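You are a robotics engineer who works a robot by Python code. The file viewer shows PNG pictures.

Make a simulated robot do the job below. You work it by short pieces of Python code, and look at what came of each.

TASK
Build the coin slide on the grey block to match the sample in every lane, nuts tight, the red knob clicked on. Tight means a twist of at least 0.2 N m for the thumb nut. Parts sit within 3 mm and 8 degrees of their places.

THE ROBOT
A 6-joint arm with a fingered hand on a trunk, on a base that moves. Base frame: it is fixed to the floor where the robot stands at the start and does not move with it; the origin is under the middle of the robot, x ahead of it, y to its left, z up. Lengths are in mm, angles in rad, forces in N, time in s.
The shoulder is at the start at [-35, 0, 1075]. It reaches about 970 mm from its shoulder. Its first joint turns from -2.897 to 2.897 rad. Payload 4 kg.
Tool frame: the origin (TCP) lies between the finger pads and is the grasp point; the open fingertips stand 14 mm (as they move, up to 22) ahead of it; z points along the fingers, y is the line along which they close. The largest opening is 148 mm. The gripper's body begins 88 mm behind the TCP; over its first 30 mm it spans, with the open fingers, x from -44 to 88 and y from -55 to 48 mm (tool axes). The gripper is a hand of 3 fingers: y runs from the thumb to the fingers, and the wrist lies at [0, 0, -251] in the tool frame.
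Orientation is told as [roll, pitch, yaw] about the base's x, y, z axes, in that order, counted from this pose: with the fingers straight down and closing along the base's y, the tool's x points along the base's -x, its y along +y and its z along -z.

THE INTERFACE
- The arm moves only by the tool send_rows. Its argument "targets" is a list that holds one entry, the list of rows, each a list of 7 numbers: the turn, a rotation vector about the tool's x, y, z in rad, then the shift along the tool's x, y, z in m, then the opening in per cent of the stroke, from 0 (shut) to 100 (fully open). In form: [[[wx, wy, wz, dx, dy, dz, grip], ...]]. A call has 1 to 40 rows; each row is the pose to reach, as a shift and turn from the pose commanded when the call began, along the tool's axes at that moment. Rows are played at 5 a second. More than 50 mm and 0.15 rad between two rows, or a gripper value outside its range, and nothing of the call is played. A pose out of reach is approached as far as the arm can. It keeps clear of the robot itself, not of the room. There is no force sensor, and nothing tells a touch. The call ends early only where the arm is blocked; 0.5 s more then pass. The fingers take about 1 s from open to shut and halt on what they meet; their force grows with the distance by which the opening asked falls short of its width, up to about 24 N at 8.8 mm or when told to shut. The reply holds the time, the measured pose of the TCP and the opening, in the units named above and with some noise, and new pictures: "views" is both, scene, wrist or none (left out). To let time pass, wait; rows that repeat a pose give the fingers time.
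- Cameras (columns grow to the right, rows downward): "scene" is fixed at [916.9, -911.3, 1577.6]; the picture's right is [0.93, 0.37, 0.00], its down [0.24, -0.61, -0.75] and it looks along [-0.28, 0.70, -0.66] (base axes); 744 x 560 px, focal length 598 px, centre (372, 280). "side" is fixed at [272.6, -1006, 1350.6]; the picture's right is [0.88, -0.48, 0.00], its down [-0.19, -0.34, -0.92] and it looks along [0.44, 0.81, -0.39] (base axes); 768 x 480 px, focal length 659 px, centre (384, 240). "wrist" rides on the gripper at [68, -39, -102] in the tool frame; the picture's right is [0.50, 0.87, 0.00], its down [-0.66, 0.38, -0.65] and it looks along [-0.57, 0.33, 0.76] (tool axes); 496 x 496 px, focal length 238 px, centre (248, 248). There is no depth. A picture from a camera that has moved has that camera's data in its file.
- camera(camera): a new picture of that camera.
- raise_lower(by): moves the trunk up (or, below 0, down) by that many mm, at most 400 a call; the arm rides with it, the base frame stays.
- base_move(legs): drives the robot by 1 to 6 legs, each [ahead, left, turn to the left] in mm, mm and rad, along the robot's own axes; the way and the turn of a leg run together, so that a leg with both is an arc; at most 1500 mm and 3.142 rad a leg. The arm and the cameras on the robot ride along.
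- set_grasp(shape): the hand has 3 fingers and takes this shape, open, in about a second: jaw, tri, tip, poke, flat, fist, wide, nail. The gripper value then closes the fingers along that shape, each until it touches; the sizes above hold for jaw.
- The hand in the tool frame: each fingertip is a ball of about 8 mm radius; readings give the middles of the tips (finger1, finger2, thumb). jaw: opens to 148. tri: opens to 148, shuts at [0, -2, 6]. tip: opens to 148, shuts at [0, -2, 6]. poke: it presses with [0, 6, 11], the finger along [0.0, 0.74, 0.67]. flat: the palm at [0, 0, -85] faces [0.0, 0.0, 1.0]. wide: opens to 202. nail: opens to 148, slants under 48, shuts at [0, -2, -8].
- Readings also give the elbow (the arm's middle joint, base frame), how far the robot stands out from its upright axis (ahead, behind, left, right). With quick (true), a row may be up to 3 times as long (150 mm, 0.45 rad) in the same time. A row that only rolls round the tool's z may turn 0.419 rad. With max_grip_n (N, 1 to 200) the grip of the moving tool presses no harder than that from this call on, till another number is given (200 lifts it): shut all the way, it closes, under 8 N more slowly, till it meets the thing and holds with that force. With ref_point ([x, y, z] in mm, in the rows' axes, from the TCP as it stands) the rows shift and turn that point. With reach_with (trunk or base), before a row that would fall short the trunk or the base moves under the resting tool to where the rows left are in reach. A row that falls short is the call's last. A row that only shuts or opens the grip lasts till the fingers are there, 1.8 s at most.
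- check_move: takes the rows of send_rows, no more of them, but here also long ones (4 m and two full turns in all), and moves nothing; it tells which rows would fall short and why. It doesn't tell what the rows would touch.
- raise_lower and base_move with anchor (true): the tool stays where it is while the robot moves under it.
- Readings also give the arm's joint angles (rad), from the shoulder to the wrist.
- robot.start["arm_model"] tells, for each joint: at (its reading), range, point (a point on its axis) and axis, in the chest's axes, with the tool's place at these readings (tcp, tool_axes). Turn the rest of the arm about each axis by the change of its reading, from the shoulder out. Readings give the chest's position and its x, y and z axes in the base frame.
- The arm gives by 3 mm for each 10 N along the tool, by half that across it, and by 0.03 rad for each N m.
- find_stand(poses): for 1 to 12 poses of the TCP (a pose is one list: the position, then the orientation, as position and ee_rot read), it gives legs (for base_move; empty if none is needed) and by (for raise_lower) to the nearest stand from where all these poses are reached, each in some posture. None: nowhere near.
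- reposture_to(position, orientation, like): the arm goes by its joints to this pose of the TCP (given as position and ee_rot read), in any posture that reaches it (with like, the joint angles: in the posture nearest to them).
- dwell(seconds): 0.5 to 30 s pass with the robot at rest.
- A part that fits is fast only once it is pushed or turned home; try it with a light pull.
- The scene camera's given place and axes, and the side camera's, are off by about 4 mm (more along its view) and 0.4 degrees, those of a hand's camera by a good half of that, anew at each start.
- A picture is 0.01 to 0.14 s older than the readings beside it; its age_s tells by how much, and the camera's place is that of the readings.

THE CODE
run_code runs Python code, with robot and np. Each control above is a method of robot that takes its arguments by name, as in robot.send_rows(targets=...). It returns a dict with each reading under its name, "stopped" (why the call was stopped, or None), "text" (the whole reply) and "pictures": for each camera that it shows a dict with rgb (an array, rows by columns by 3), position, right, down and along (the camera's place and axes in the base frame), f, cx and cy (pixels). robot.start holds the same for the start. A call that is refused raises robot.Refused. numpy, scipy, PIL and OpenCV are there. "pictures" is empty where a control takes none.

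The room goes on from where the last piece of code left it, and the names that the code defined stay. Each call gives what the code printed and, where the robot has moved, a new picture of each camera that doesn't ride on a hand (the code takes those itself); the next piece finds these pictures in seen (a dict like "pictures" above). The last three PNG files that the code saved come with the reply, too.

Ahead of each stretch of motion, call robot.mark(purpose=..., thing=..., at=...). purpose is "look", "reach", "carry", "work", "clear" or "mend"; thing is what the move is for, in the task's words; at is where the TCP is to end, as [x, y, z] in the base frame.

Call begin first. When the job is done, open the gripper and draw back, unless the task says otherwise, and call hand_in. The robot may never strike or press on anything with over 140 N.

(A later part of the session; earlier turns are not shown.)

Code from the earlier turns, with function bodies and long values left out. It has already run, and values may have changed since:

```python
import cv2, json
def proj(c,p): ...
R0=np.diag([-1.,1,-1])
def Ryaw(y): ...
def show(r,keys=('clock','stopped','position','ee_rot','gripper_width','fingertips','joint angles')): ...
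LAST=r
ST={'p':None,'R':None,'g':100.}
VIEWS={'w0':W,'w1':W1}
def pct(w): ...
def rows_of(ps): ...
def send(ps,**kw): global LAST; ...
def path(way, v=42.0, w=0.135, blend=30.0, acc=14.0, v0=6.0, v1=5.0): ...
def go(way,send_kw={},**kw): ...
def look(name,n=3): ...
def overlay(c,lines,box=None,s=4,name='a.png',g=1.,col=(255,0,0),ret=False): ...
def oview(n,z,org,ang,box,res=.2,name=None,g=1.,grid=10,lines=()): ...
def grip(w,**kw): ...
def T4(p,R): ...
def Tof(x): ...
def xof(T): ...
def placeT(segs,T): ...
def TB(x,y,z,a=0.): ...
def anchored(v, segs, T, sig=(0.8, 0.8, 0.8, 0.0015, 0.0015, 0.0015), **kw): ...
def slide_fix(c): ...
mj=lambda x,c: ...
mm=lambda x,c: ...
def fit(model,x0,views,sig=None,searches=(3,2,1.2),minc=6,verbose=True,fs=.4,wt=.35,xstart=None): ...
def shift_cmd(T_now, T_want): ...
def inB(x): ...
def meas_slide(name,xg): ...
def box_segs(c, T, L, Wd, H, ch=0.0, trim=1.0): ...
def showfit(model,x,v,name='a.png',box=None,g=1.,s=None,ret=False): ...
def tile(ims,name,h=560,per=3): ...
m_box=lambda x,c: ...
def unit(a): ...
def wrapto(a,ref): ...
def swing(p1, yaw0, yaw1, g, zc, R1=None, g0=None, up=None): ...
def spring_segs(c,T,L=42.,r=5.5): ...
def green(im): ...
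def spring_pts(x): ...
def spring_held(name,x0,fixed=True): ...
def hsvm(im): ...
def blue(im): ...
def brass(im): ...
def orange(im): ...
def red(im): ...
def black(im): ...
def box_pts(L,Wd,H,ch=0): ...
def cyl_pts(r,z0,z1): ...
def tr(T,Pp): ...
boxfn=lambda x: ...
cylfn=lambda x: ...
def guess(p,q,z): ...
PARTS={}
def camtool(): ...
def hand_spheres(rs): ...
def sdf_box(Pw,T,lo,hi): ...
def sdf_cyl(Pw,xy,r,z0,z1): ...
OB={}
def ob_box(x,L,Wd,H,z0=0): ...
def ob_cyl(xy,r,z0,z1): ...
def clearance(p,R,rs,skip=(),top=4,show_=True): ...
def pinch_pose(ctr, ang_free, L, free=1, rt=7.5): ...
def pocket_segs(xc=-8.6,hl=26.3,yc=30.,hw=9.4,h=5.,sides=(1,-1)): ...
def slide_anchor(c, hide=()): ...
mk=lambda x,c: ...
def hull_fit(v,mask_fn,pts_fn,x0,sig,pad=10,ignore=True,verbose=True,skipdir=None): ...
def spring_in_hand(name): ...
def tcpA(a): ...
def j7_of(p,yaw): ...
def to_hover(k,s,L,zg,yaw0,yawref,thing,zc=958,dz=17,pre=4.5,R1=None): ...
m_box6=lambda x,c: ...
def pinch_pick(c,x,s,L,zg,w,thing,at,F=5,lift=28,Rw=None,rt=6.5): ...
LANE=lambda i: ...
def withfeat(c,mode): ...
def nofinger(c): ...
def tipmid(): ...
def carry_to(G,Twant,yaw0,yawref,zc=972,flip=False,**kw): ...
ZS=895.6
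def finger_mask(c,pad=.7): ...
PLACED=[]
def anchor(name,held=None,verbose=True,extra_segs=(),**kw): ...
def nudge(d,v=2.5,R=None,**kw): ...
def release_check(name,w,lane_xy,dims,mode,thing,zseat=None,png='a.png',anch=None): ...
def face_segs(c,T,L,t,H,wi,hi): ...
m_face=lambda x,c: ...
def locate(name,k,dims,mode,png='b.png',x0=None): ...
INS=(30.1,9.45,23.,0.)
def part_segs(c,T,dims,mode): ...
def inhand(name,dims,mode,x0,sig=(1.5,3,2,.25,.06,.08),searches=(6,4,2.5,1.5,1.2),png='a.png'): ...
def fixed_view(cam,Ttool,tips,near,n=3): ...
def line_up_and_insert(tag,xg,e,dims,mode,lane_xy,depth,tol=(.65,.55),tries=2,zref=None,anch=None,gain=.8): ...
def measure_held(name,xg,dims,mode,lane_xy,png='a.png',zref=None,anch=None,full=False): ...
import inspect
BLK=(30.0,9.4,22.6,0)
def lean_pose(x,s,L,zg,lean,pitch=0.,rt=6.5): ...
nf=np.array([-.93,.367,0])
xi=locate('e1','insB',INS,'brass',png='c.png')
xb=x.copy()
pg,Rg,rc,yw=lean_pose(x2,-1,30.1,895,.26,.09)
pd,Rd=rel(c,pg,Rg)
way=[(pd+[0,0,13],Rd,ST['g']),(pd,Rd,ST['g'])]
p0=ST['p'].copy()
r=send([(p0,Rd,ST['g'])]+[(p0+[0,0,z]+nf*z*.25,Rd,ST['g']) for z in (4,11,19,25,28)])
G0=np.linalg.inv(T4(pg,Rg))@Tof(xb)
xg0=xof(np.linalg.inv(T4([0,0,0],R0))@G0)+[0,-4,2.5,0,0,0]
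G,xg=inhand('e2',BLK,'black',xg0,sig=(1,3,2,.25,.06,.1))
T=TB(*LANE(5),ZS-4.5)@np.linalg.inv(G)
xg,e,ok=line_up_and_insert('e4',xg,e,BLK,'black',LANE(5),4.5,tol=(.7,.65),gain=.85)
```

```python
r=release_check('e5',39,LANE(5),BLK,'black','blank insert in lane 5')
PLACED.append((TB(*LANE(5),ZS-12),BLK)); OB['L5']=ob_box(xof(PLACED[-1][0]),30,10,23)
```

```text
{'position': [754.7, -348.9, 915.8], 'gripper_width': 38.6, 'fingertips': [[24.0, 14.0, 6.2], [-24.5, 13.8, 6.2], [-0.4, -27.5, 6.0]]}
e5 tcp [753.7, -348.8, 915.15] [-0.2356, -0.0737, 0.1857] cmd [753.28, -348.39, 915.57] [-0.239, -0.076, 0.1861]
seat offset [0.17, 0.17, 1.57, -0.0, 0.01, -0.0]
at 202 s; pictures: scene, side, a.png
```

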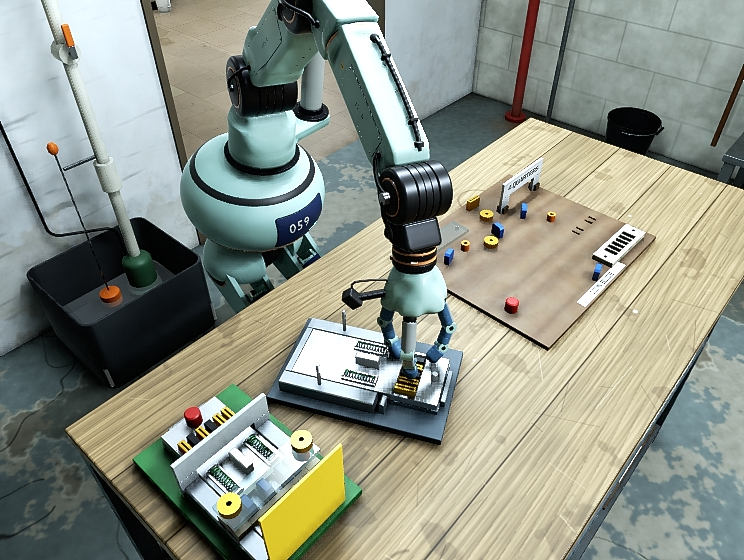

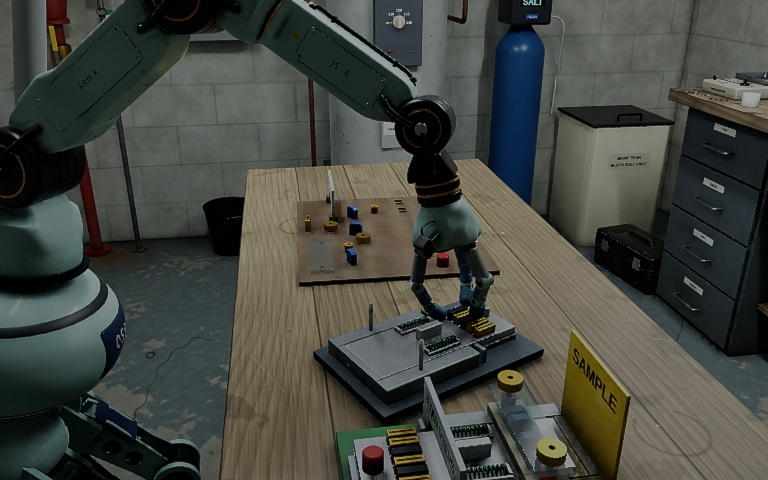

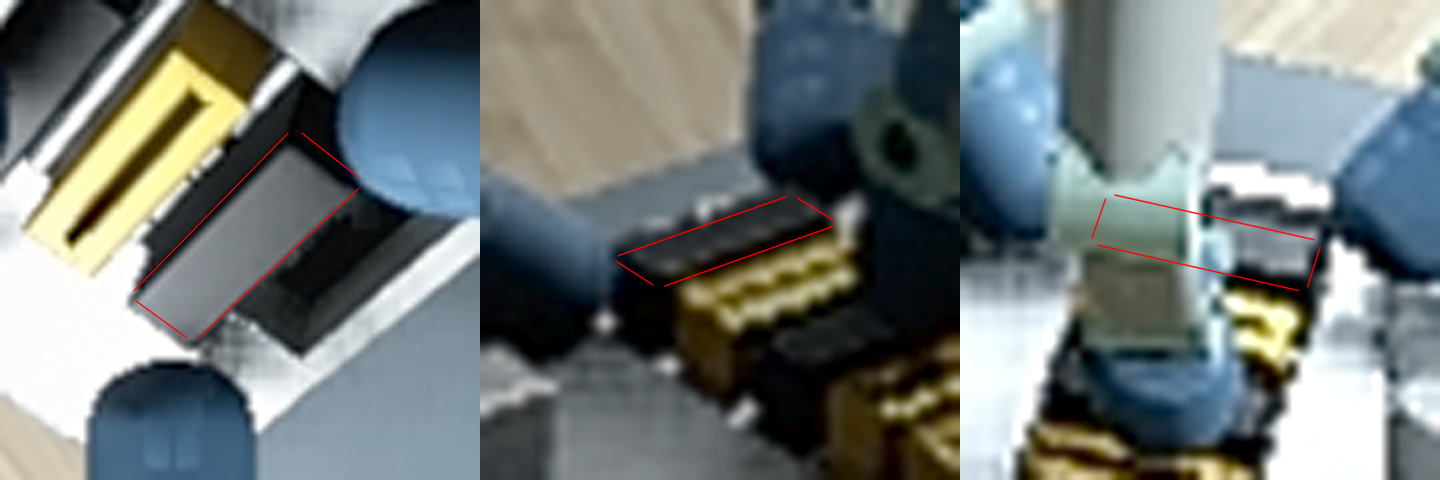

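```python
PARTS['insB']=np.r_[xi[:6],PARTS['insB'][6:]]
x=PARTS['insB'];pg,yw,rc=pinch_pose([*x[:2],896],x[5]+np.pi/2,30.1,free=2,rt=7.);yw=wrapto(yw,-2)
way=swing(pg+[0,0,17],0.19,yw,pct(2*(rc+4.5-8)),965);ps=path(way,v1=3)
print(len(ps),sorted(clearance(p,R,g*1.48/2+8,skip=('L1','L2','L3','L4','L5','slide','post'),show_=False)[0] for p,R,g in ps[2:])[:4])
yaw=to_hover('insB',1,30.1,896,0.19,-2.0,'coin insert for lane 6',zc=965)
c=look('f1');x=locate('f1','insB',INS,'brass')
pg,yw,rc=pinch_pose([*x[:2],896],x[5]+np.pi/2,30.1,free=2,rt=6.5);clearance(pg,Ryaw(yw),rc+4.5,skip=('insB','board'))
```

```text
24 [(8.6, 'insB', 'f1'), (11.2, 'insB', 'f1'), (14.6, 'insB', 'f1'), (24.9, 'face', 'f1')]
{'clock': 206.9, 'stopped': None, 'position': [713.7, 126.6, 913.3], 'ee_rot': [-0.001, -0.001, -2.032], 'gripper_width': 43.3, 'fingertips': [[26.2, 14.5, 6.4], [-26.0, 15.0, 6.4], [0.0, -29.8, 6.1]], 'joint angles': [-0.387, 0.272, 0.0, 1.997, -0.096, 0.719, 0.62]}
f1 tcp [712.64, 126.56, 912.36] [-0.0008, -0.0013, -2.0298] cmd [711.69, 127.21, 913.0] [0.0, 0.0, -2.0299]
insB [722.556, 119.682, 869.928, 0.0, 0.0, 1.131] n 91 62 0.27
b.png box 232 174 301 261 scale 7
[(17.3, 'face', 'f1'), (21.8, 'nutB', 'f2'), (42.0, 'cover', 'f2'), (62.1, 'pawlB', 'f2')]
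at 207 s; pictures: scene, side, b.png
```

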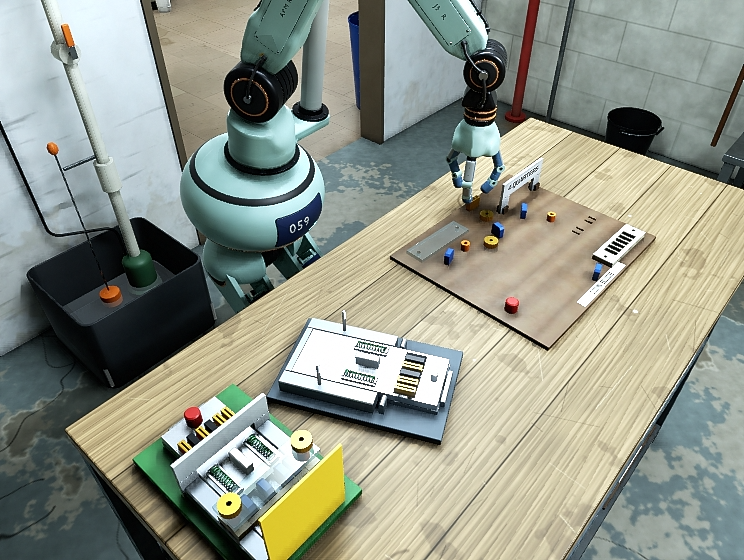

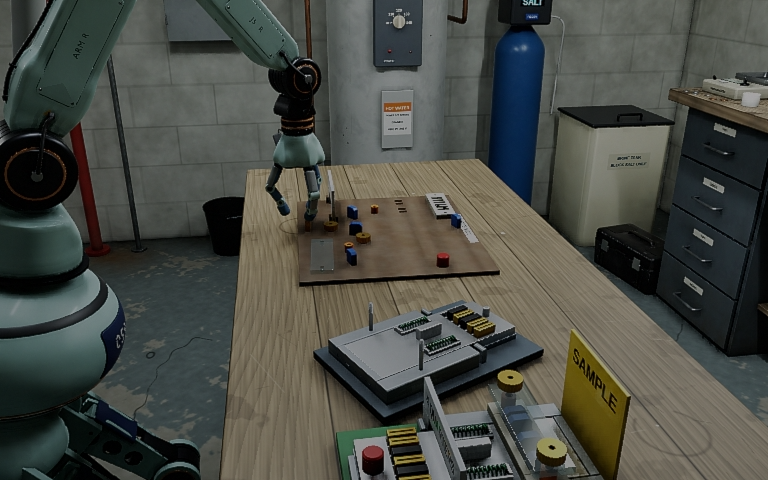

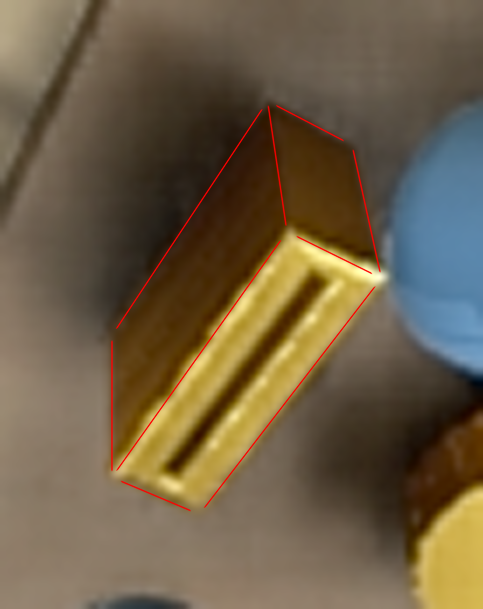

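```python
pinch_pick(c,x,1,30.1,896,27,'coin insert for lane 6',TB(*LANE(6),ZS+16)[:3,3])
del OB['insB']
look('f2');G,xg=inhand('f2',INS,'brass',[0,8,-23.4,0,0,0],sig=(.5,3,2,.25,.03,.08))
```

```text
{'position': [710.9, 125.9, 897.1], 'fingertips': [[26.2, 14.5, 6.4], [-26.0, 15.0, 6.4], [0.0, -29.8, 6.1]]}
{'gripper_width': 30.4, 'fingertips': [[21.3, 9.8, 4.9], [-20.9, 9.4, 4.6], [-0.1, -18.4, 3.6]]}
{'clock': 211.0, 'stopped': None, 'position': [711.9, 125.4, 923.1], 'ee_rot': [0.0, -0.002, -2.014], 'gripper_width': 30.2, 'fingertips': [[21.3, 9.8, 4.9], [-20.9, 9.4, 4.6], [-0.1, -18.4, 3.6]], 'joint angles': [-0.384, 0.246, 0.0, 1.997, -0.093, 0.745, 0.593]}
f2 tcp [710.43, 124.75, 923.47] [0.0002, -0.0008, -2.0135] cmd [710.34, 125.63, 924.64] [0.0008, 0.0013, -2.0106]
in hand [-0.066, 9.703, -24.936, 0.007, -0.004, -0.02] [0.438, 0.322, 0.752, 0.011, 0.025, 0.015] 85 72 0.15
a.png box 230 184 304 277 scale 8
at 211 s; pictures: scene, side, a.png
```

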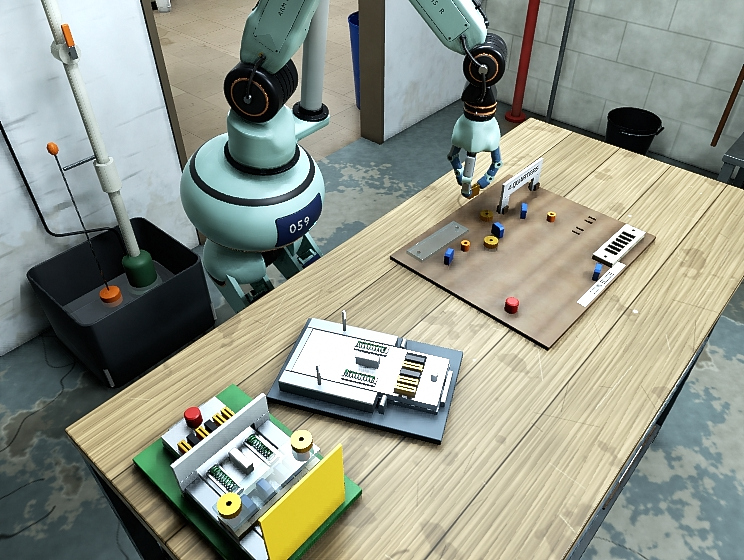

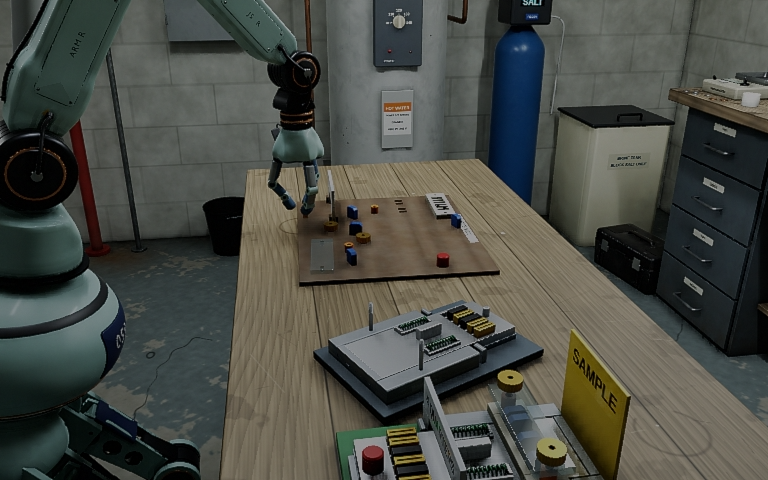

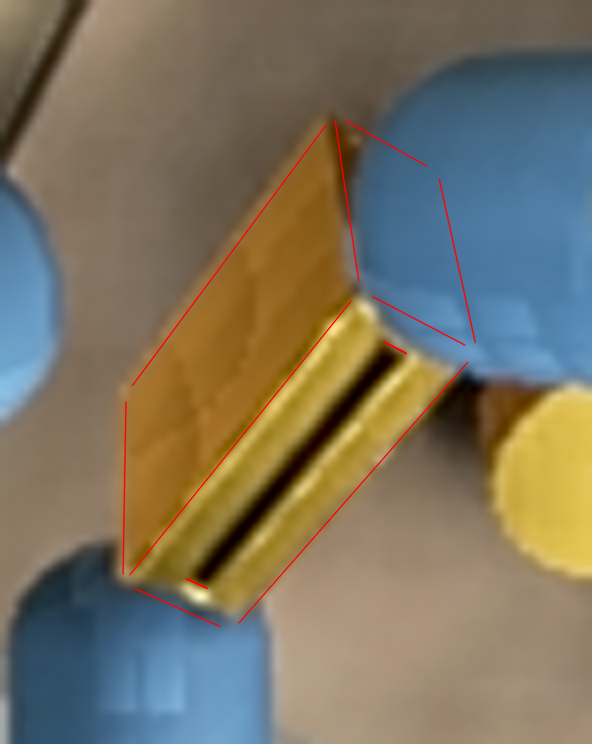

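```python
yaw=carry_to(G,TB(*LANE(6),ZS+2),-2.01,-3.05,zc=955,flip=True)
look('f3');Tw,xg,e,a=measure_held('f3',xg,INS,'brass',LANE(6),full=True)
```

```text
to [ 751.  -319.2  922.6] [-0.007, 0.004, -3.034]
{'clock': 215.2, 'stopped': None, 'position': [750.4, -320.1, 921.9], 'ee_rot': [-0.006, 0.005, -3.035], 'gripper_width': 30.2, 'fingertips': [[20.9, 9.2, 4.7], [-20.9, 9.4, 4.6], [-0.1, -18.4, 3.6]], 'joint angles': [0.431, 0.705, 0.0, 1.166, 0.086, 1.119, 0.703]}
f3 tcp [750.57, -318.87, 922.88] [-0.0047, 0.0035, -3.0349] cmd [750.99, -319.21, 922.6] [-0.007, 0.0044, -3.0341]
in hand [-0.093, 9.698, -24.936, -0.022, -0.005, -0.021] 73 55 0.19
offset from the pocket [0.97, 0.939, 2.965, -0.029, -0.001, 3.14] anchor 422 0.24
at 215 s; pictures: scene, side, a.png
```

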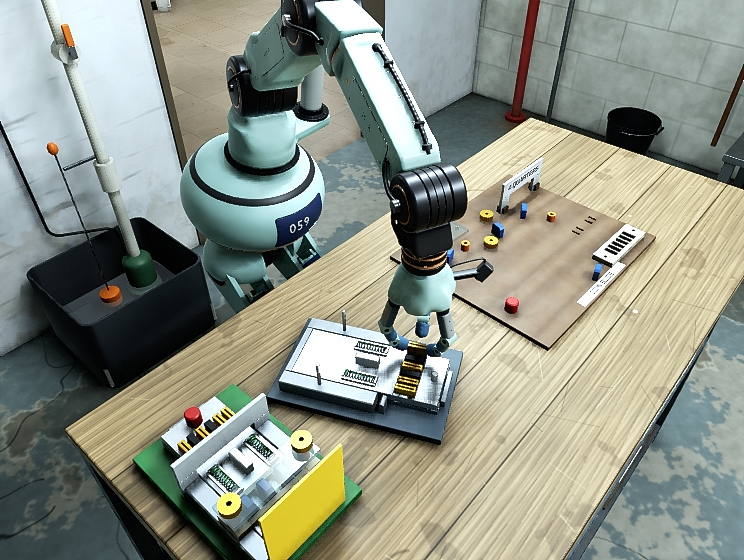

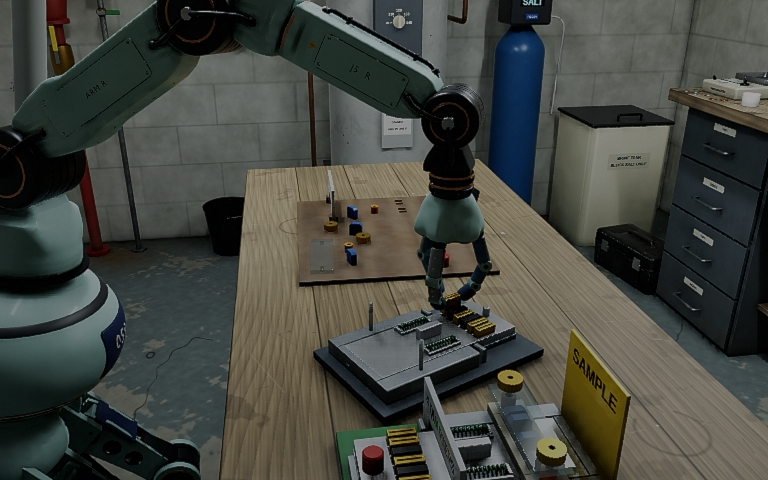

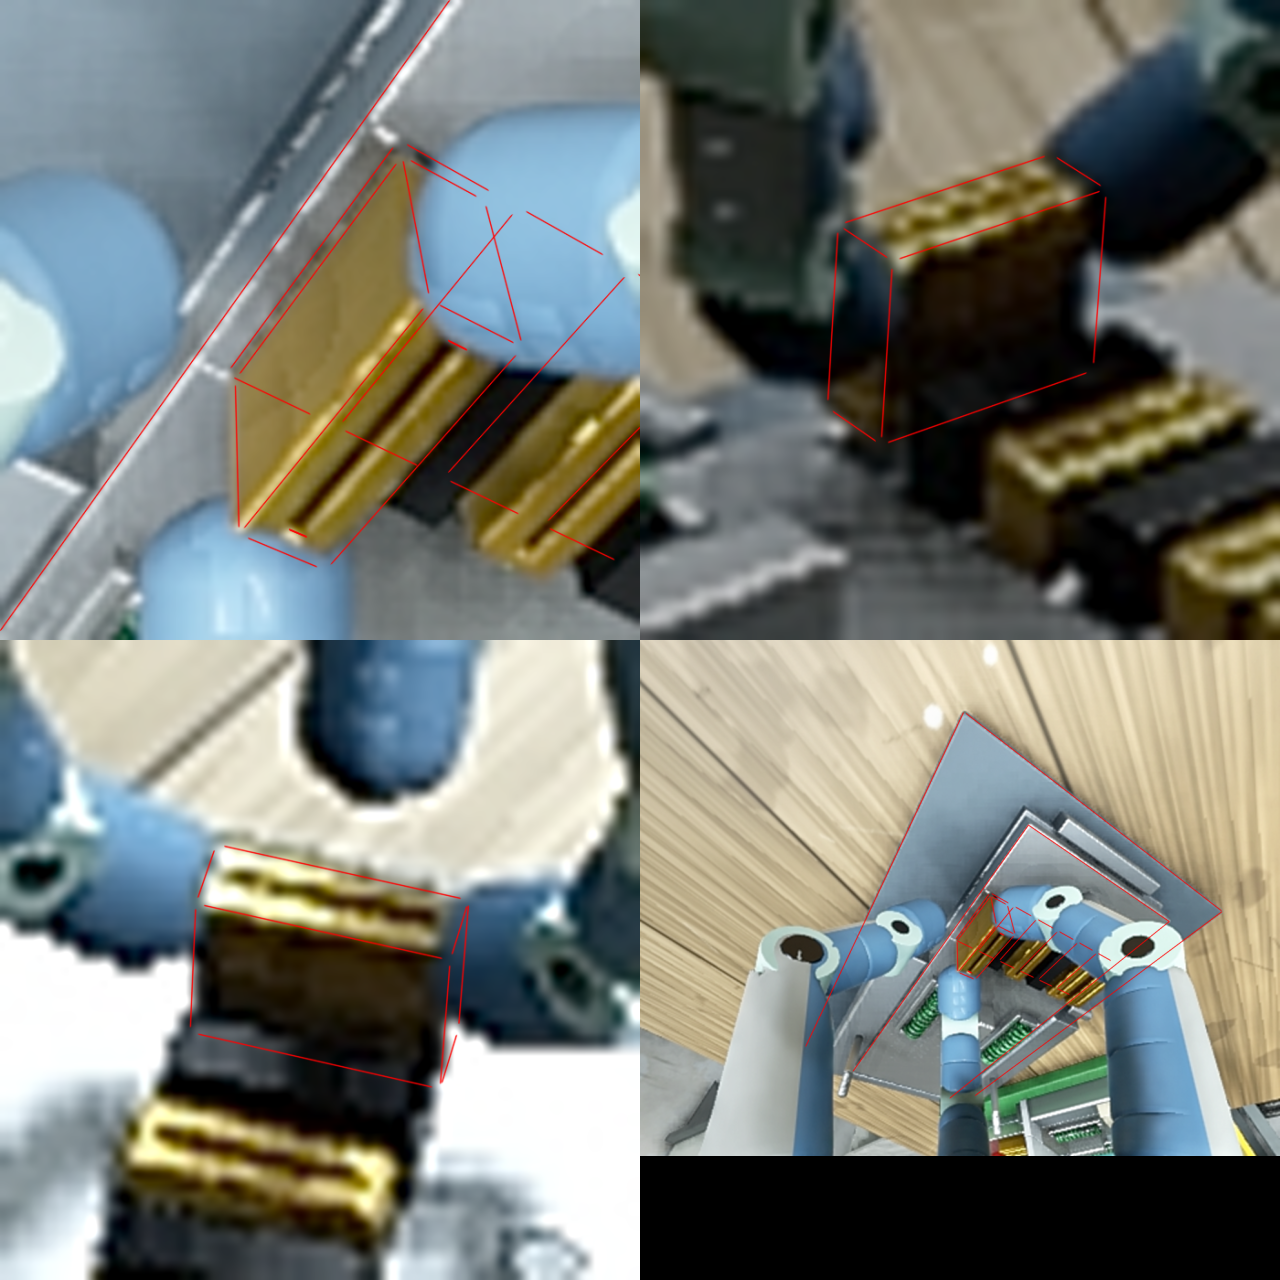

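```python
xg,e,ok=line_up_and_insert('f4',xg,e,INS,'brass',LANE(6),7,tol=(.7,.65),gain=.8);print(ok)
```

```text
f4_0 tcp [750.7, -319.63, 921.24] [-0.0059, 0.0049, -3.0348] cmd [750.29, -320.03, 920.74] [-0.007, 0.0044, -3.0341]
in hand [-0.053, 9.745, -24.903, -0.02, -0.005, -0.02] 70 56 0.21
offset from the pocket [0.214, 0.124, 1.106, -0.028, 0.0, 3.141] anchor 428 0.26
{'position': [751.0, -320.9, 912.7], 'fingertips': [[20.9, 9.2, 4.7], [-20.9, 9.4, 4.6], [-0.1, -18.4, 3.6]]}
f4_in tcp [750.5, -319.47, 913.56] [-0.0063, 0.0044, -3.0336] cmd [750.19, -320.1, 912.63] [-0.007, 0.0044, -3.0341]
in hand [-0.041, 9.794, -24.905, -0.018, -0.005, -0.017] 55 50 0.2
offset from the pocket [0.091, 0.024, -6.453, -0.025, -0.0, -3.139] anchor 421 0.23
True
at 217 s; pictures: scene, side, a.png
```

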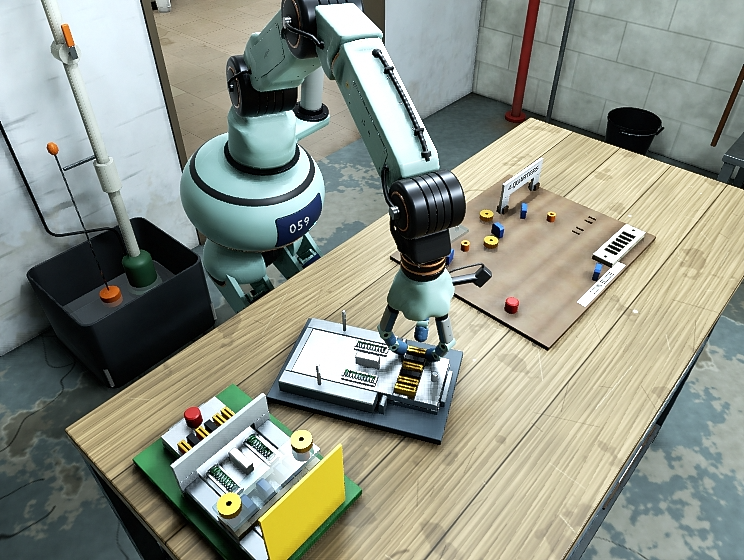

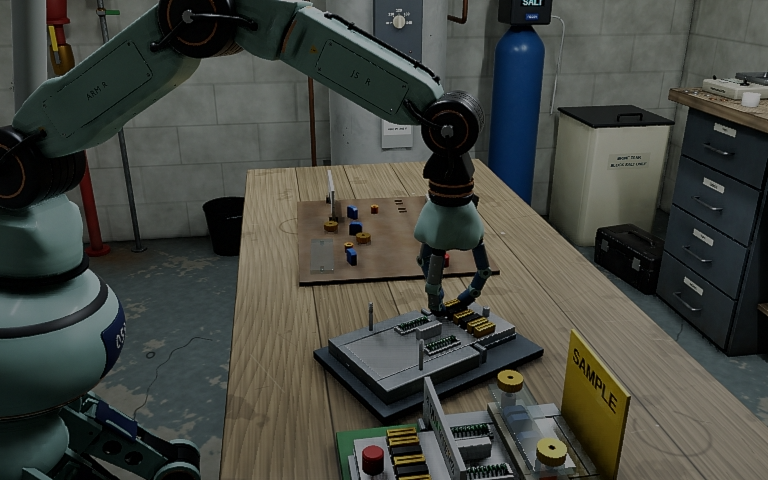

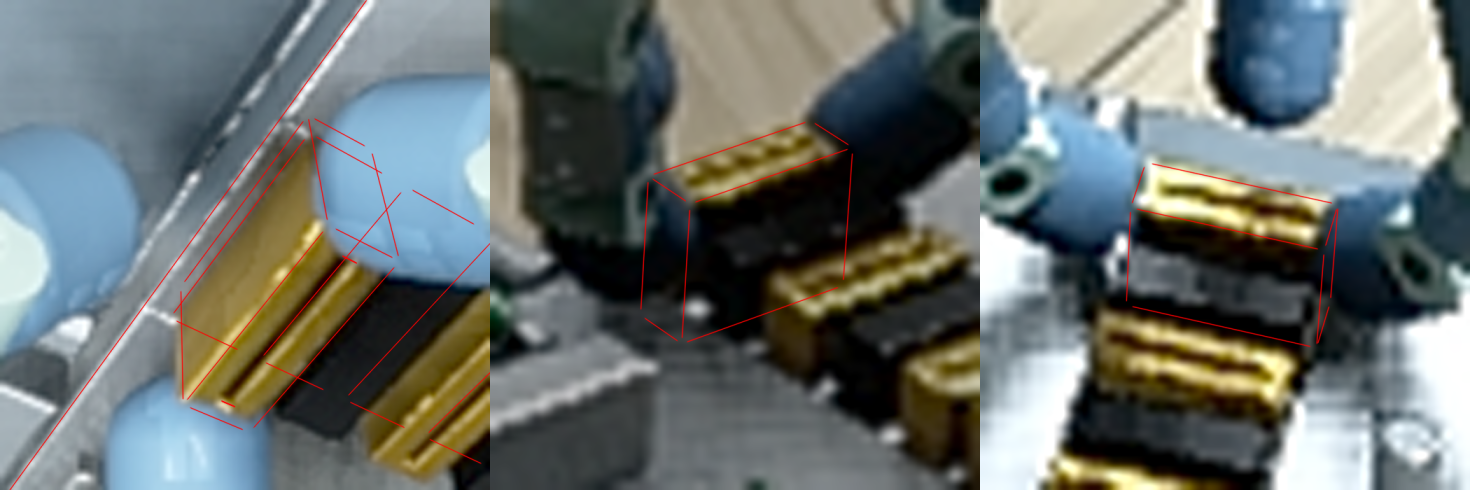

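```python
r=release_check('f5',38,LANE(6),INS,'brass','coin insert in lane 6')
PLACED.append((TB(*LANE(6),ZS-12),INS)); OB['L6']=ob_box(xof(PLACED[-1][0]),30,10,23)
print(list(VIEWS.keys()))
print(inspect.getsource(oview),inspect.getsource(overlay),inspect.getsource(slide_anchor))
```

```text
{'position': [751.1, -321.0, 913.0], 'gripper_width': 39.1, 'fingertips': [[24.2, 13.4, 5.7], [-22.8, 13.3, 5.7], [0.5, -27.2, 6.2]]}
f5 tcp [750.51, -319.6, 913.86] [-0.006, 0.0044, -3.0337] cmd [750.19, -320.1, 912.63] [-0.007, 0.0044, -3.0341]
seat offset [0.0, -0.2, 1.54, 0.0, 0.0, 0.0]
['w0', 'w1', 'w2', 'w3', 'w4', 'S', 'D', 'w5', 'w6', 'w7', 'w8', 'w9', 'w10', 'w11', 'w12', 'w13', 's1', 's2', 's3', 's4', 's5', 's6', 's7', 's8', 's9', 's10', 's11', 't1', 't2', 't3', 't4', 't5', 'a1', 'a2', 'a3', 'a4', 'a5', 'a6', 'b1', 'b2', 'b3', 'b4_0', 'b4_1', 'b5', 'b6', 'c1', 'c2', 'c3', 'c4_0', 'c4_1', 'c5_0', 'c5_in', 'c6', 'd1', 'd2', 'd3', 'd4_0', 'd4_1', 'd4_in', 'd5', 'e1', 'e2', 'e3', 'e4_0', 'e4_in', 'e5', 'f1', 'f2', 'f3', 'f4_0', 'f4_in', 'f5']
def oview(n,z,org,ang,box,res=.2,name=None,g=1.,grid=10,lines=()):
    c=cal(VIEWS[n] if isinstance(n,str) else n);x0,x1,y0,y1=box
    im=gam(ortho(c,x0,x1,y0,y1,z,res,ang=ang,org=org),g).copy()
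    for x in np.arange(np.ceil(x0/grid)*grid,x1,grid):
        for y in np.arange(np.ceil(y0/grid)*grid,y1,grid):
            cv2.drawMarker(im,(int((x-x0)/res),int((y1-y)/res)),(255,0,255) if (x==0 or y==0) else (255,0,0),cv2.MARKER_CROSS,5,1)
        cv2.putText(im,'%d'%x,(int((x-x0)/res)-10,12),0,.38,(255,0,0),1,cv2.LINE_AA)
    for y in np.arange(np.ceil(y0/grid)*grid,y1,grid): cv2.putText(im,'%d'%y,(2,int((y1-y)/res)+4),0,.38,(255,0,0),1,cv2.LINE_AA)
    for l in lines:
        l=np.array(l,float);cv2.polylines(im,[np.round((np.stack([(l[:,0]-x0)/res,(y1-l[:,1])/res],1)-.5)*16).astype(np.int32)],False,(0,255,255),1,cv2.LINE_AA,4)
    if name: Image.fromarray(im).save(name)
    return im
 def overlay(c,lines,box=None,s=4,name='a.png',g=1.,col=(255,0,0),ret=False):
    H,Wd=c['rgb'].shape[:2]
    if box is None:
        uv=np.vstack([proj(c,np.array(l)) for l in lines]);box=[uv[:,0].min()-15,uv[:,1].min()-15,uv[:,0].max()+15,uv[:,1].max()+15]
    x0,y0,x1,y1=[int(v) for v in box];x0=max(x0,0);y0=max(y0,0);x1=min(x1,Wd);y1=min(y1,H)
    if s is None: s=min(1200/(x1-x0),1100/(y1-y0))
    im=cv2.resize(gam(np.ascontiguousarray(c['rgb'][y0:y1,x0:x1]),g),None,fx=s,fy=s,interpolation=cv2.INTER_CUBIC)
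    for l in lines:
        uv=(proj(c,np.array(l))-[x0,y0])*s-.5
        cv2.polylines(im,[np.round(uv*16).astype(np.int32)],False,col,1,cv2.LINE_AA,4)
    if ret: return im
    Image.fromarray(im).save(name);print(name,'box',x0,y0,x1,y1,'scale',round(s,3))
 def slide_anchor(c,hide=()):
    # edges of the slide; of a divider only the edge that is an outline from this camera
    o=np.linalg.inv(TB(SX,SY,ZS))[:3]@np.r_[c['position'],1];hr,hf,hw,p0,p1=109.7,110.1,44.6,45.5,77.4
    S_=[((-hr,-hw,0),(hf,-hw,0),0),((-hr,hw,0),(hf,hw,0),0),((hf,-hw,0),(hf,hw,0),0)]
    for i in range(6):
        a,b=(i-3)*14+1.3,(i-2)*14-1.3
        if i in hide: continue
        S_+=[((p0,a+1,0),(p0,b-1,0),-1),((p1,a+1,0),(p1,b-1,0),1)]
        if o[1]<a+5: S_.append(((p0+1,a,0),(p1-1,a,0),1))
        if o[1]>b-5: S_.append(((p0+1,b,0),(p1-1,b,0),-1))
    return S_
at 218 s; pictures: scene, side, a.png
```

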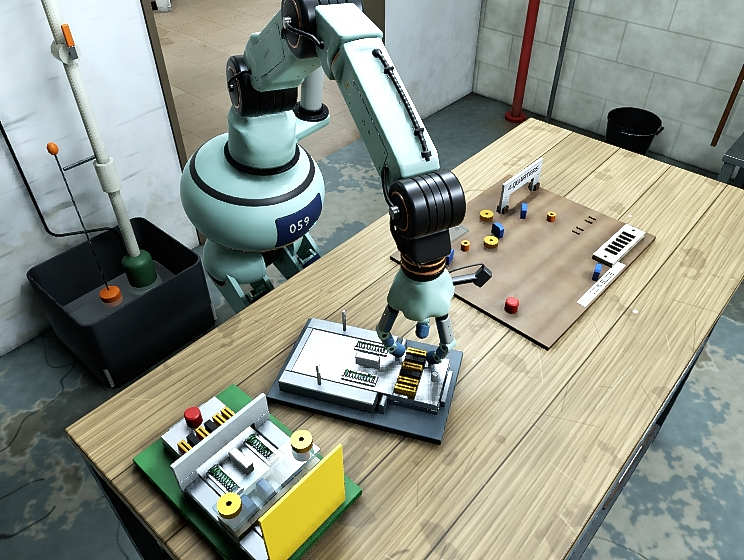

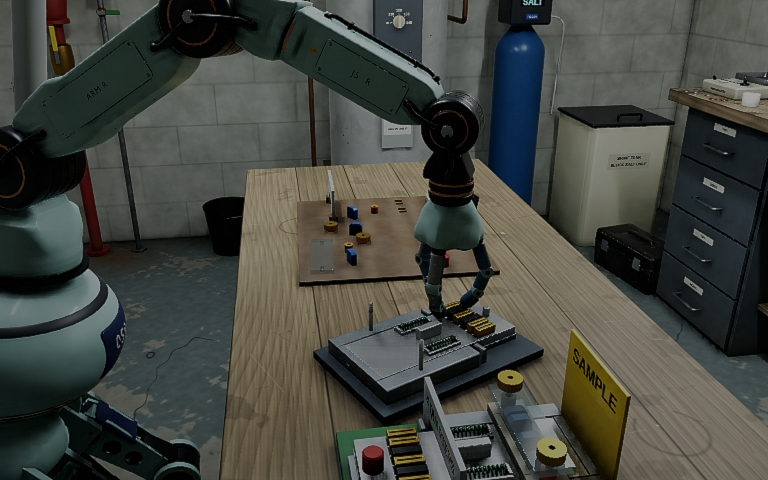

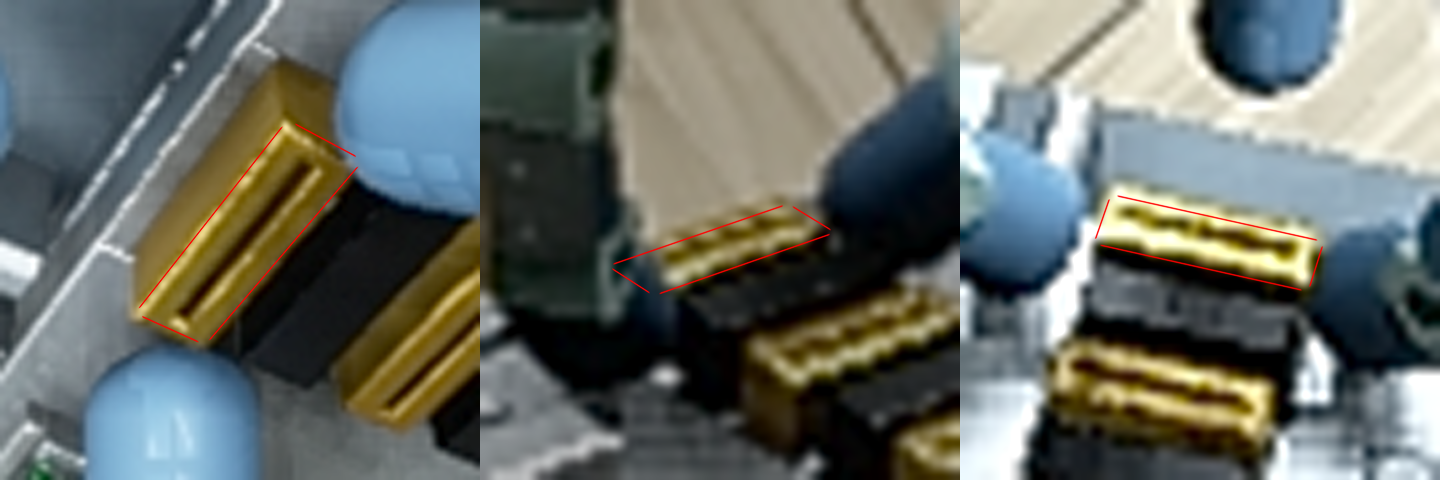

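```python
A={n:anchor(n,verbose=False) for n in ('e5','e3','f5','f3','d5','c6','b6','a6','t5','s11')}
ims=[]
for n,a in A.items():
    o=np.linalg.inv(TB(0,0,0))[:3]@np.r_[a['position'],1];print(n,o.round(0))
    for s in (-1,1):
        u,v=proj(a,TB(88,s*57,ZS-6)[:3,3])
        if 20<u<476 and 20<v<400:
            im=overlay(a,[],box=(u-45,v-45,u+45,v+45),s=4.4,ret=True,g=.8);cv2.putText(im,'%s %d'%(n,s),(5,20),0,.7,(255,0,0),2);ims.append(im)
tile(ims,'a.png',h=380,per=4)
```

```text
e5 [  47.  -10. 1018.]
e3 [  48.  -11. 1026.]
f5 [ 189.   87. 1015.]
f3 [ 190.   88. 1023.]
d5 [ 194.   43. 1011.]
c6 [  52.  -78. 1014.]
b6 [  54.  -65. 1015.]
a6 [  48.  -37. 1012.]
t5 [ 122.   88. 1015.]
s11 [  52.   33. 1017.]
at 218 s; pictures: a.png
```

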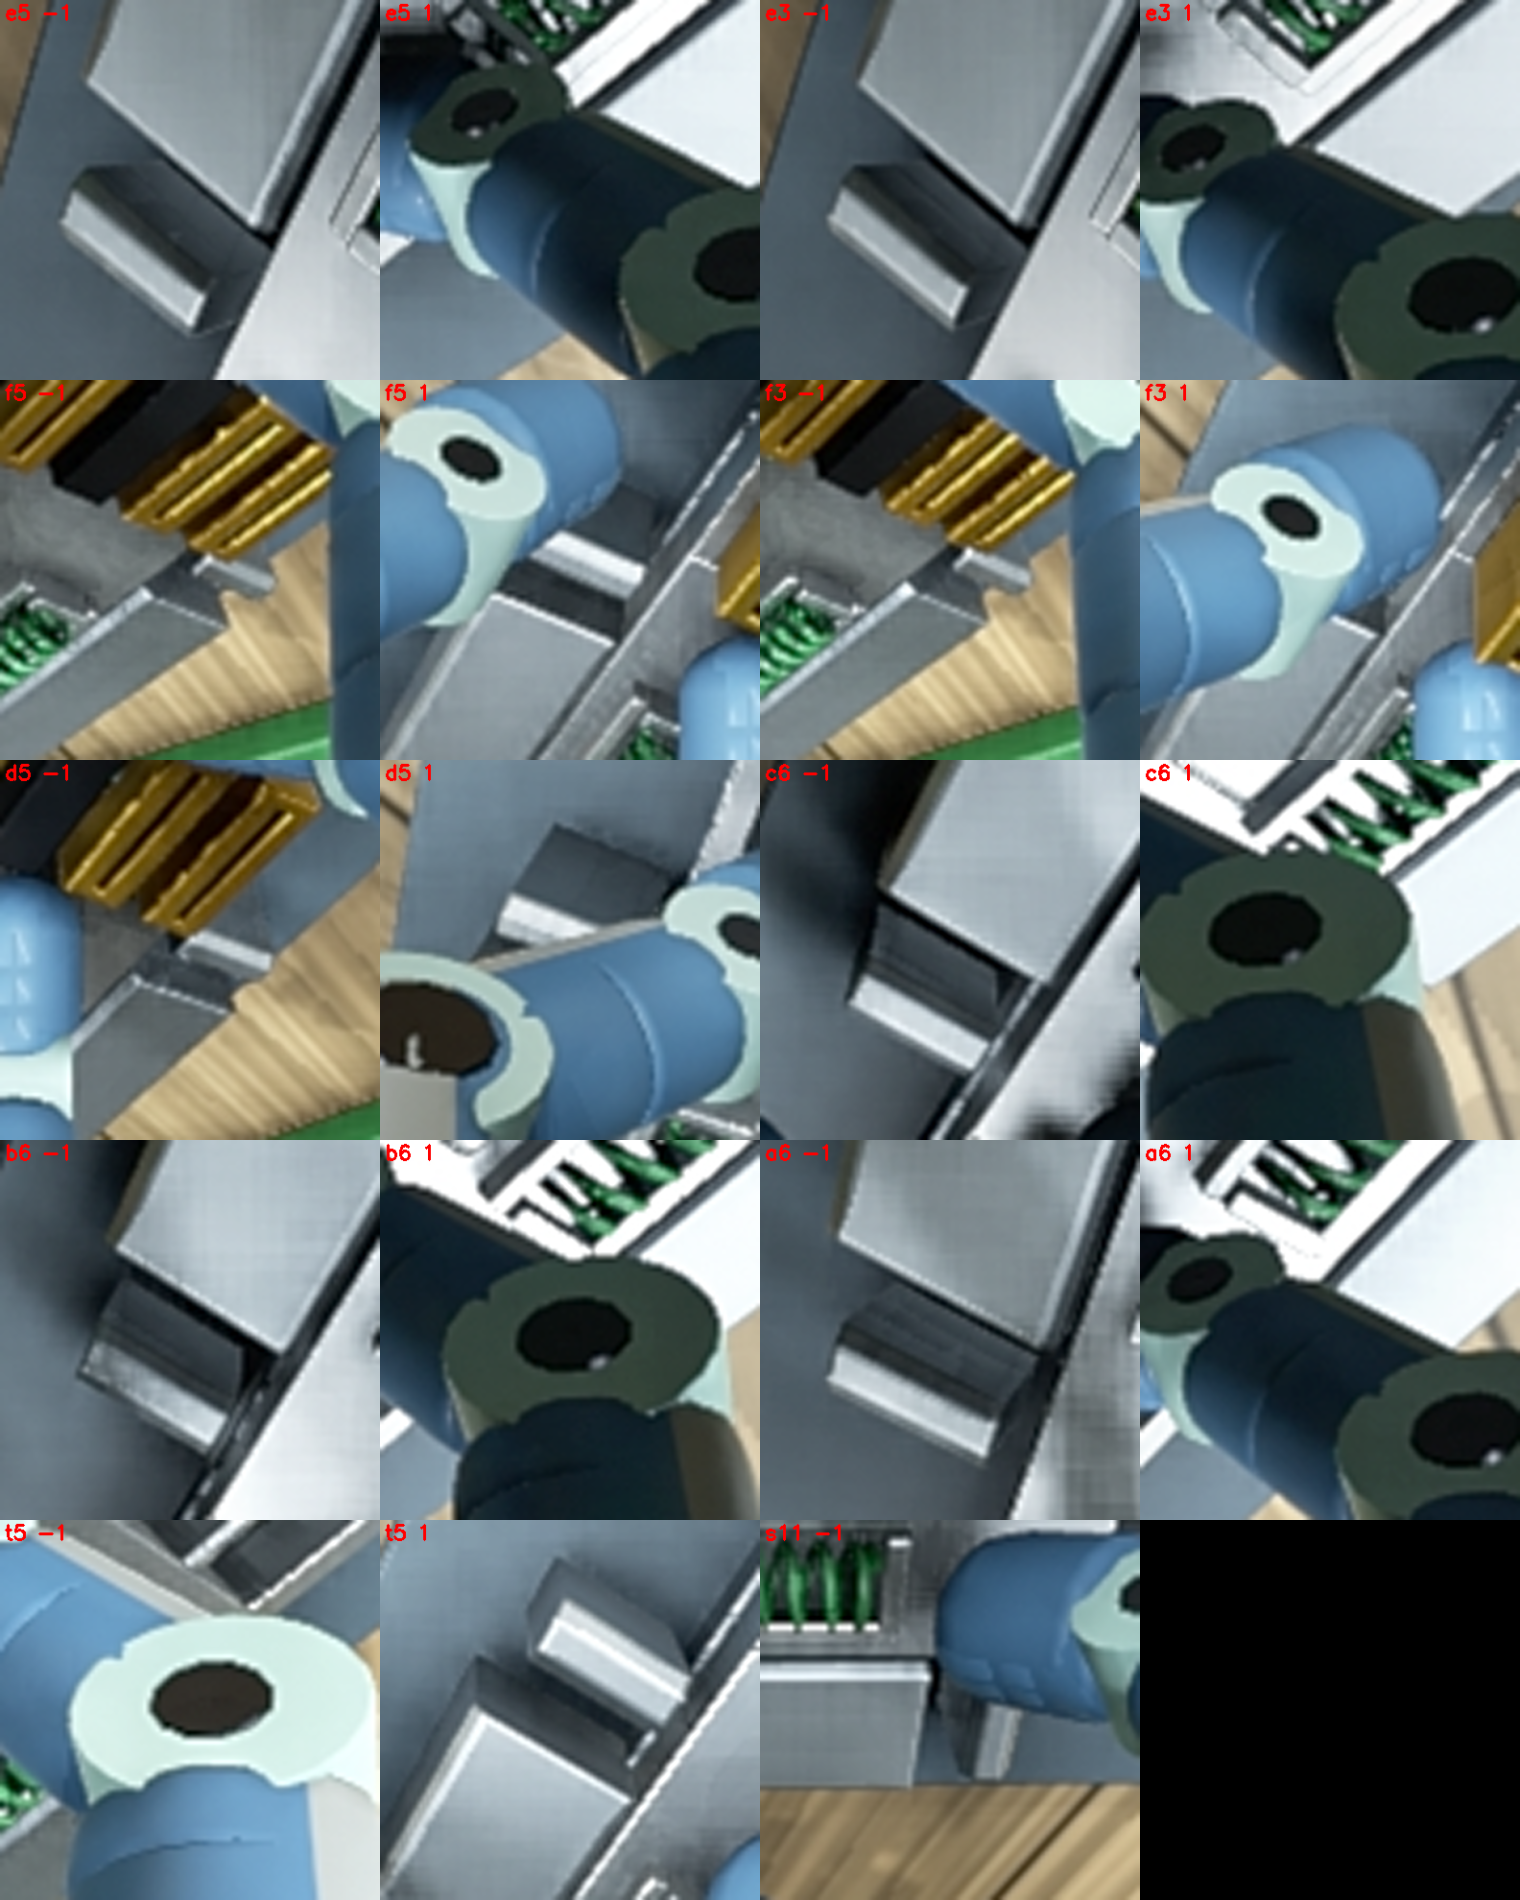

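```python
def groove_segs(x,c,sides=(-1,1)):
    xr,zr,xi,zi,xc,zl,xo,y0,y1,yr1,zb=x
    o=np.linalg.inv(TB(0,0,0))[:3]@np.r_[c['position'],1];S_=[]
    for s in sides:
        vis=s in c.get('sides',(-1,1));p=0 if vis else None
        ya,yb=s*(y0+1.5),s*(y1-1.5)
        S_+=[((xr,s*49,zr),(xr,s*(yr1-2),zr),p),((xc,ya,zl),(xc,yb,zl),p),((xo,ya,zl),(xo,yb,zl),p),((xi,ya,zi),(xi,yb,zi),p),
             ((xi,ya,zb),(xi,yb,zb),p if (o[0]<90 and (90-o[0])/120*21<7) else None),((xo,ya,zb),(xo,yb,zb),p if o[0]>100 else None),
             ((xr,s*52,zb),(xr,s*(yr1-2),zb),p if (o[0]>90 and (o[0]-84)/140*21<8) else None),
             ((xc+.5,s*y1,zl),(xo-.5,s*y1,zl),p),((xc+.5,s*y0,zl),(xo-.5,s*y0,zl),p),((40,s*yr1,zr),(xr-2,s*yr1,zr),p)]
    return placeT(S_,TB(0,0,0))
vs=[]
for n,s in (('e5',-1),('e3',-1),('c6',-1),('b6',-1),('a6',-1),('t5',1),('s11',-1),('f5',1)):
    a=dict(A[n]);a['sides']=(s,);vs.append(a)
x0=[84,896.5,92,893,94.5,895.5,98.3,48,66,68,875]
xgv=fit(groove_segs,x0,vs,sig=[2,2,2,2,2,2,2,2,2,2,.3],searches=(2.5,2,1.5,1.2),minc=4)
ims=[]
for a in vs:
    s=a['sides'][0];u,v=proj(a,TB(88,s*57,ZS-6)[:3,3])
    ims.append(overlay(a,[[P,Q] for P,Q,p in groove_segs(xgv,a) if p is not None],box=(u-40,v-40,u+40,v+40),s=5,ret=True,g=.7))
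tile(ims,'a.png',h=400,per=4)
```

```text
fit [84.323, 895.948, 91.655, 894.659, 94.451, 894.227, 98.269, 49.413, 66.781, 67.651, 874.954] sd [0.071, 0.14, 0.087, 0.241, 0.119, 0.197, 0.106, 0.187, 0.165, 0.045, 0.263] n 693 med px 0.29
at 218 s; pictures: a.png
```

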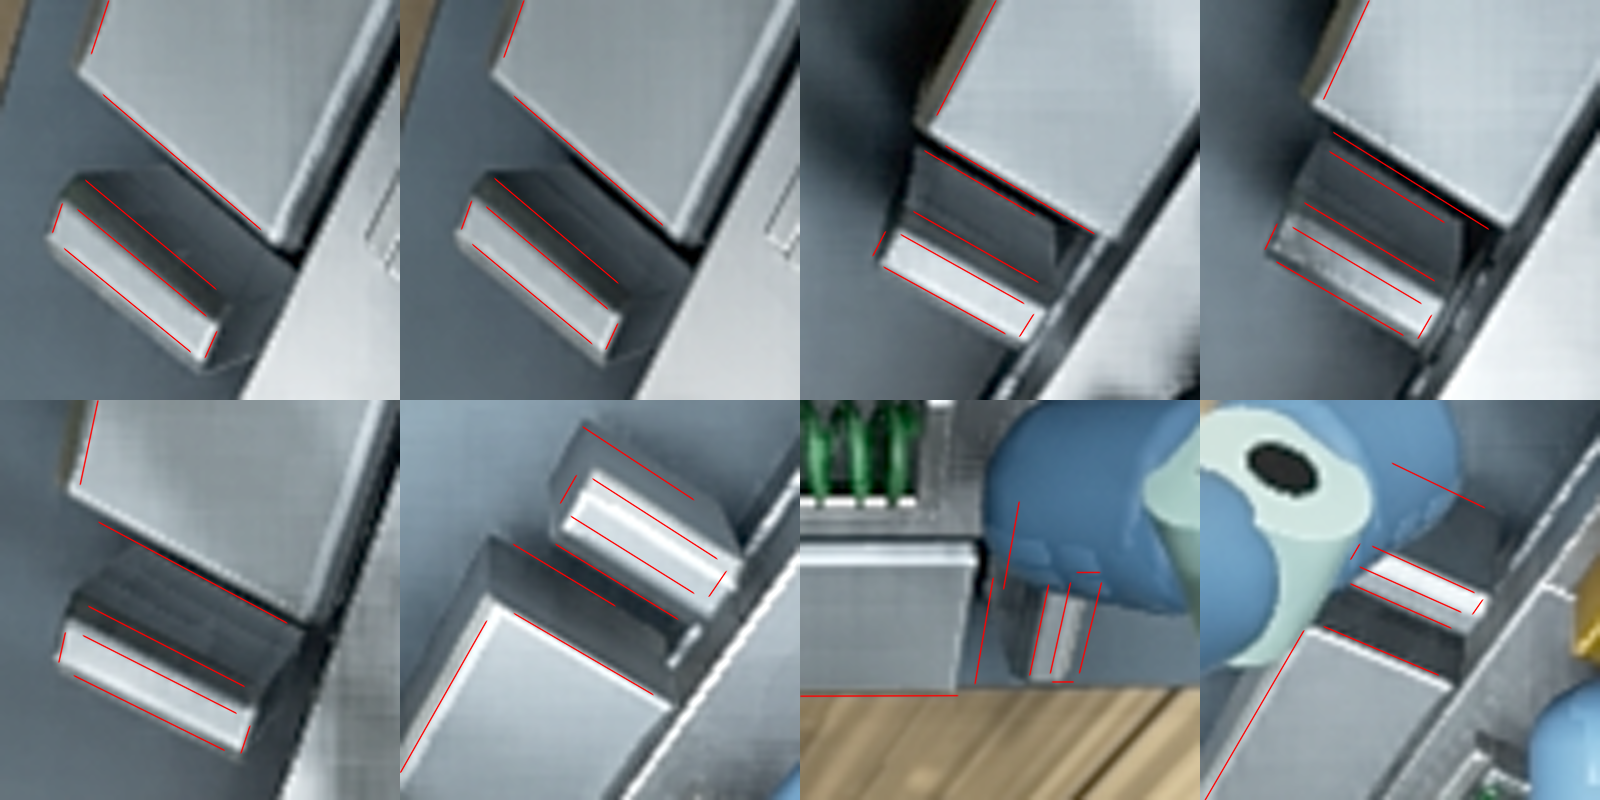

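```python
print(LAST['text'])
for yw in (1.18,1.18-np.pi):
    ctr=np.array([1014.3,96.4,884.]);pg=ctr+9*np.array([-np.sin(yw),np.cos(yw),0])
    print(yw,pg,robot.find_stand(poses=[[*pg,0,0,yw],[*(pg+[0,0,50]),0,0,yw]])['text'])
    mid=Ryaw(-2.5)
    ps=[(ST['p']+[0,0,60],ST['R'],30),(np.array([900,0,970.]),Ryaw((yw-3.03)/2),30),(pg+[0,0,40],Ryaw(yw),30),(pg,Ryaw(yw),30)]
    print(robot.check_move(targets=[rows_of(ps)])['text'])
```

```text
clock: 218.4
position: [751.1, -321.0, 913.0]
ee_rot: [-0.006, 0.005, -3.035]
gripper_width: 39.1
shape: jaw
fingertips: [[24.2, 13.4, 5.7], [-22.8, 13.3, 5.7], [0.5, -27.2, 6.2]]
joint angles: [0.433, 0.716, 0.0, 1.171, 0.087, 1.101, 0.702]
elbow: [508.1, -101.5, 1285.0]
joints allow a turn about the tool's z of: [2.269, -3.665]
trunk travel left (down, up): [-227.0, 90.0]
robot x, y, heading: [301.1, 88.3, -0.297]
stands out: [619.0, 302.0, 366.0, 316.0]
chest position: [240.1, 103.4, 1080.8]
chest axes: [[0.943, -0.2873, -0.1677], [0.2915, 0.9566, 0.0], [0.1604, -0.0489, 0.9858]]
1.18 [1006.    99.8  884. ] legs: [[1200.0, 0.0, 0.0]]
by: 0.0
would fall short: row 3, 4 (row 3: the arm is stretched; short by 29.0 mm and 0.716 rad; no clear posture reaches the last pose from here; it does with the base 100.0 mm ahead and 0.0 to the left; it does with the tool turned by [-0.192, -0.489, 0.0] rad about the base axes; with reach_with the robot looks for a place from which the rows are in reach)
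fingertips at the last pose, as now bent (base frame): [[985.0, 82.0, 878.0], [1002.0, 126.0, 878.0], [1032.0, 89.0, 878.0]]
-1.9615926535897932 [1022.6   93.   884. ] legs: [[1200.0, 0.0, 0.0]]
by: 0.0
would fall short: row 3, 4 (row 3: the arm is stretched; short by 52.0 mm and 0.175 rad; no clear posture reaches the last pose from here; it does with the base 100.0 mm ahead and 0.0 to the left; it does with the tool turned by [0.209, -0.489, 0.0] rad about the base axes; with reach_with the robot looks for a place from which the rows are in reach)
fingertips at the last pose, as now bent (base frame): [[1045.0, 109.0, 878.0], [1028.0, 66.0, 878.0], [998.0, 103.0, 878.0]]
at 218 s; pictures: scene, side
```

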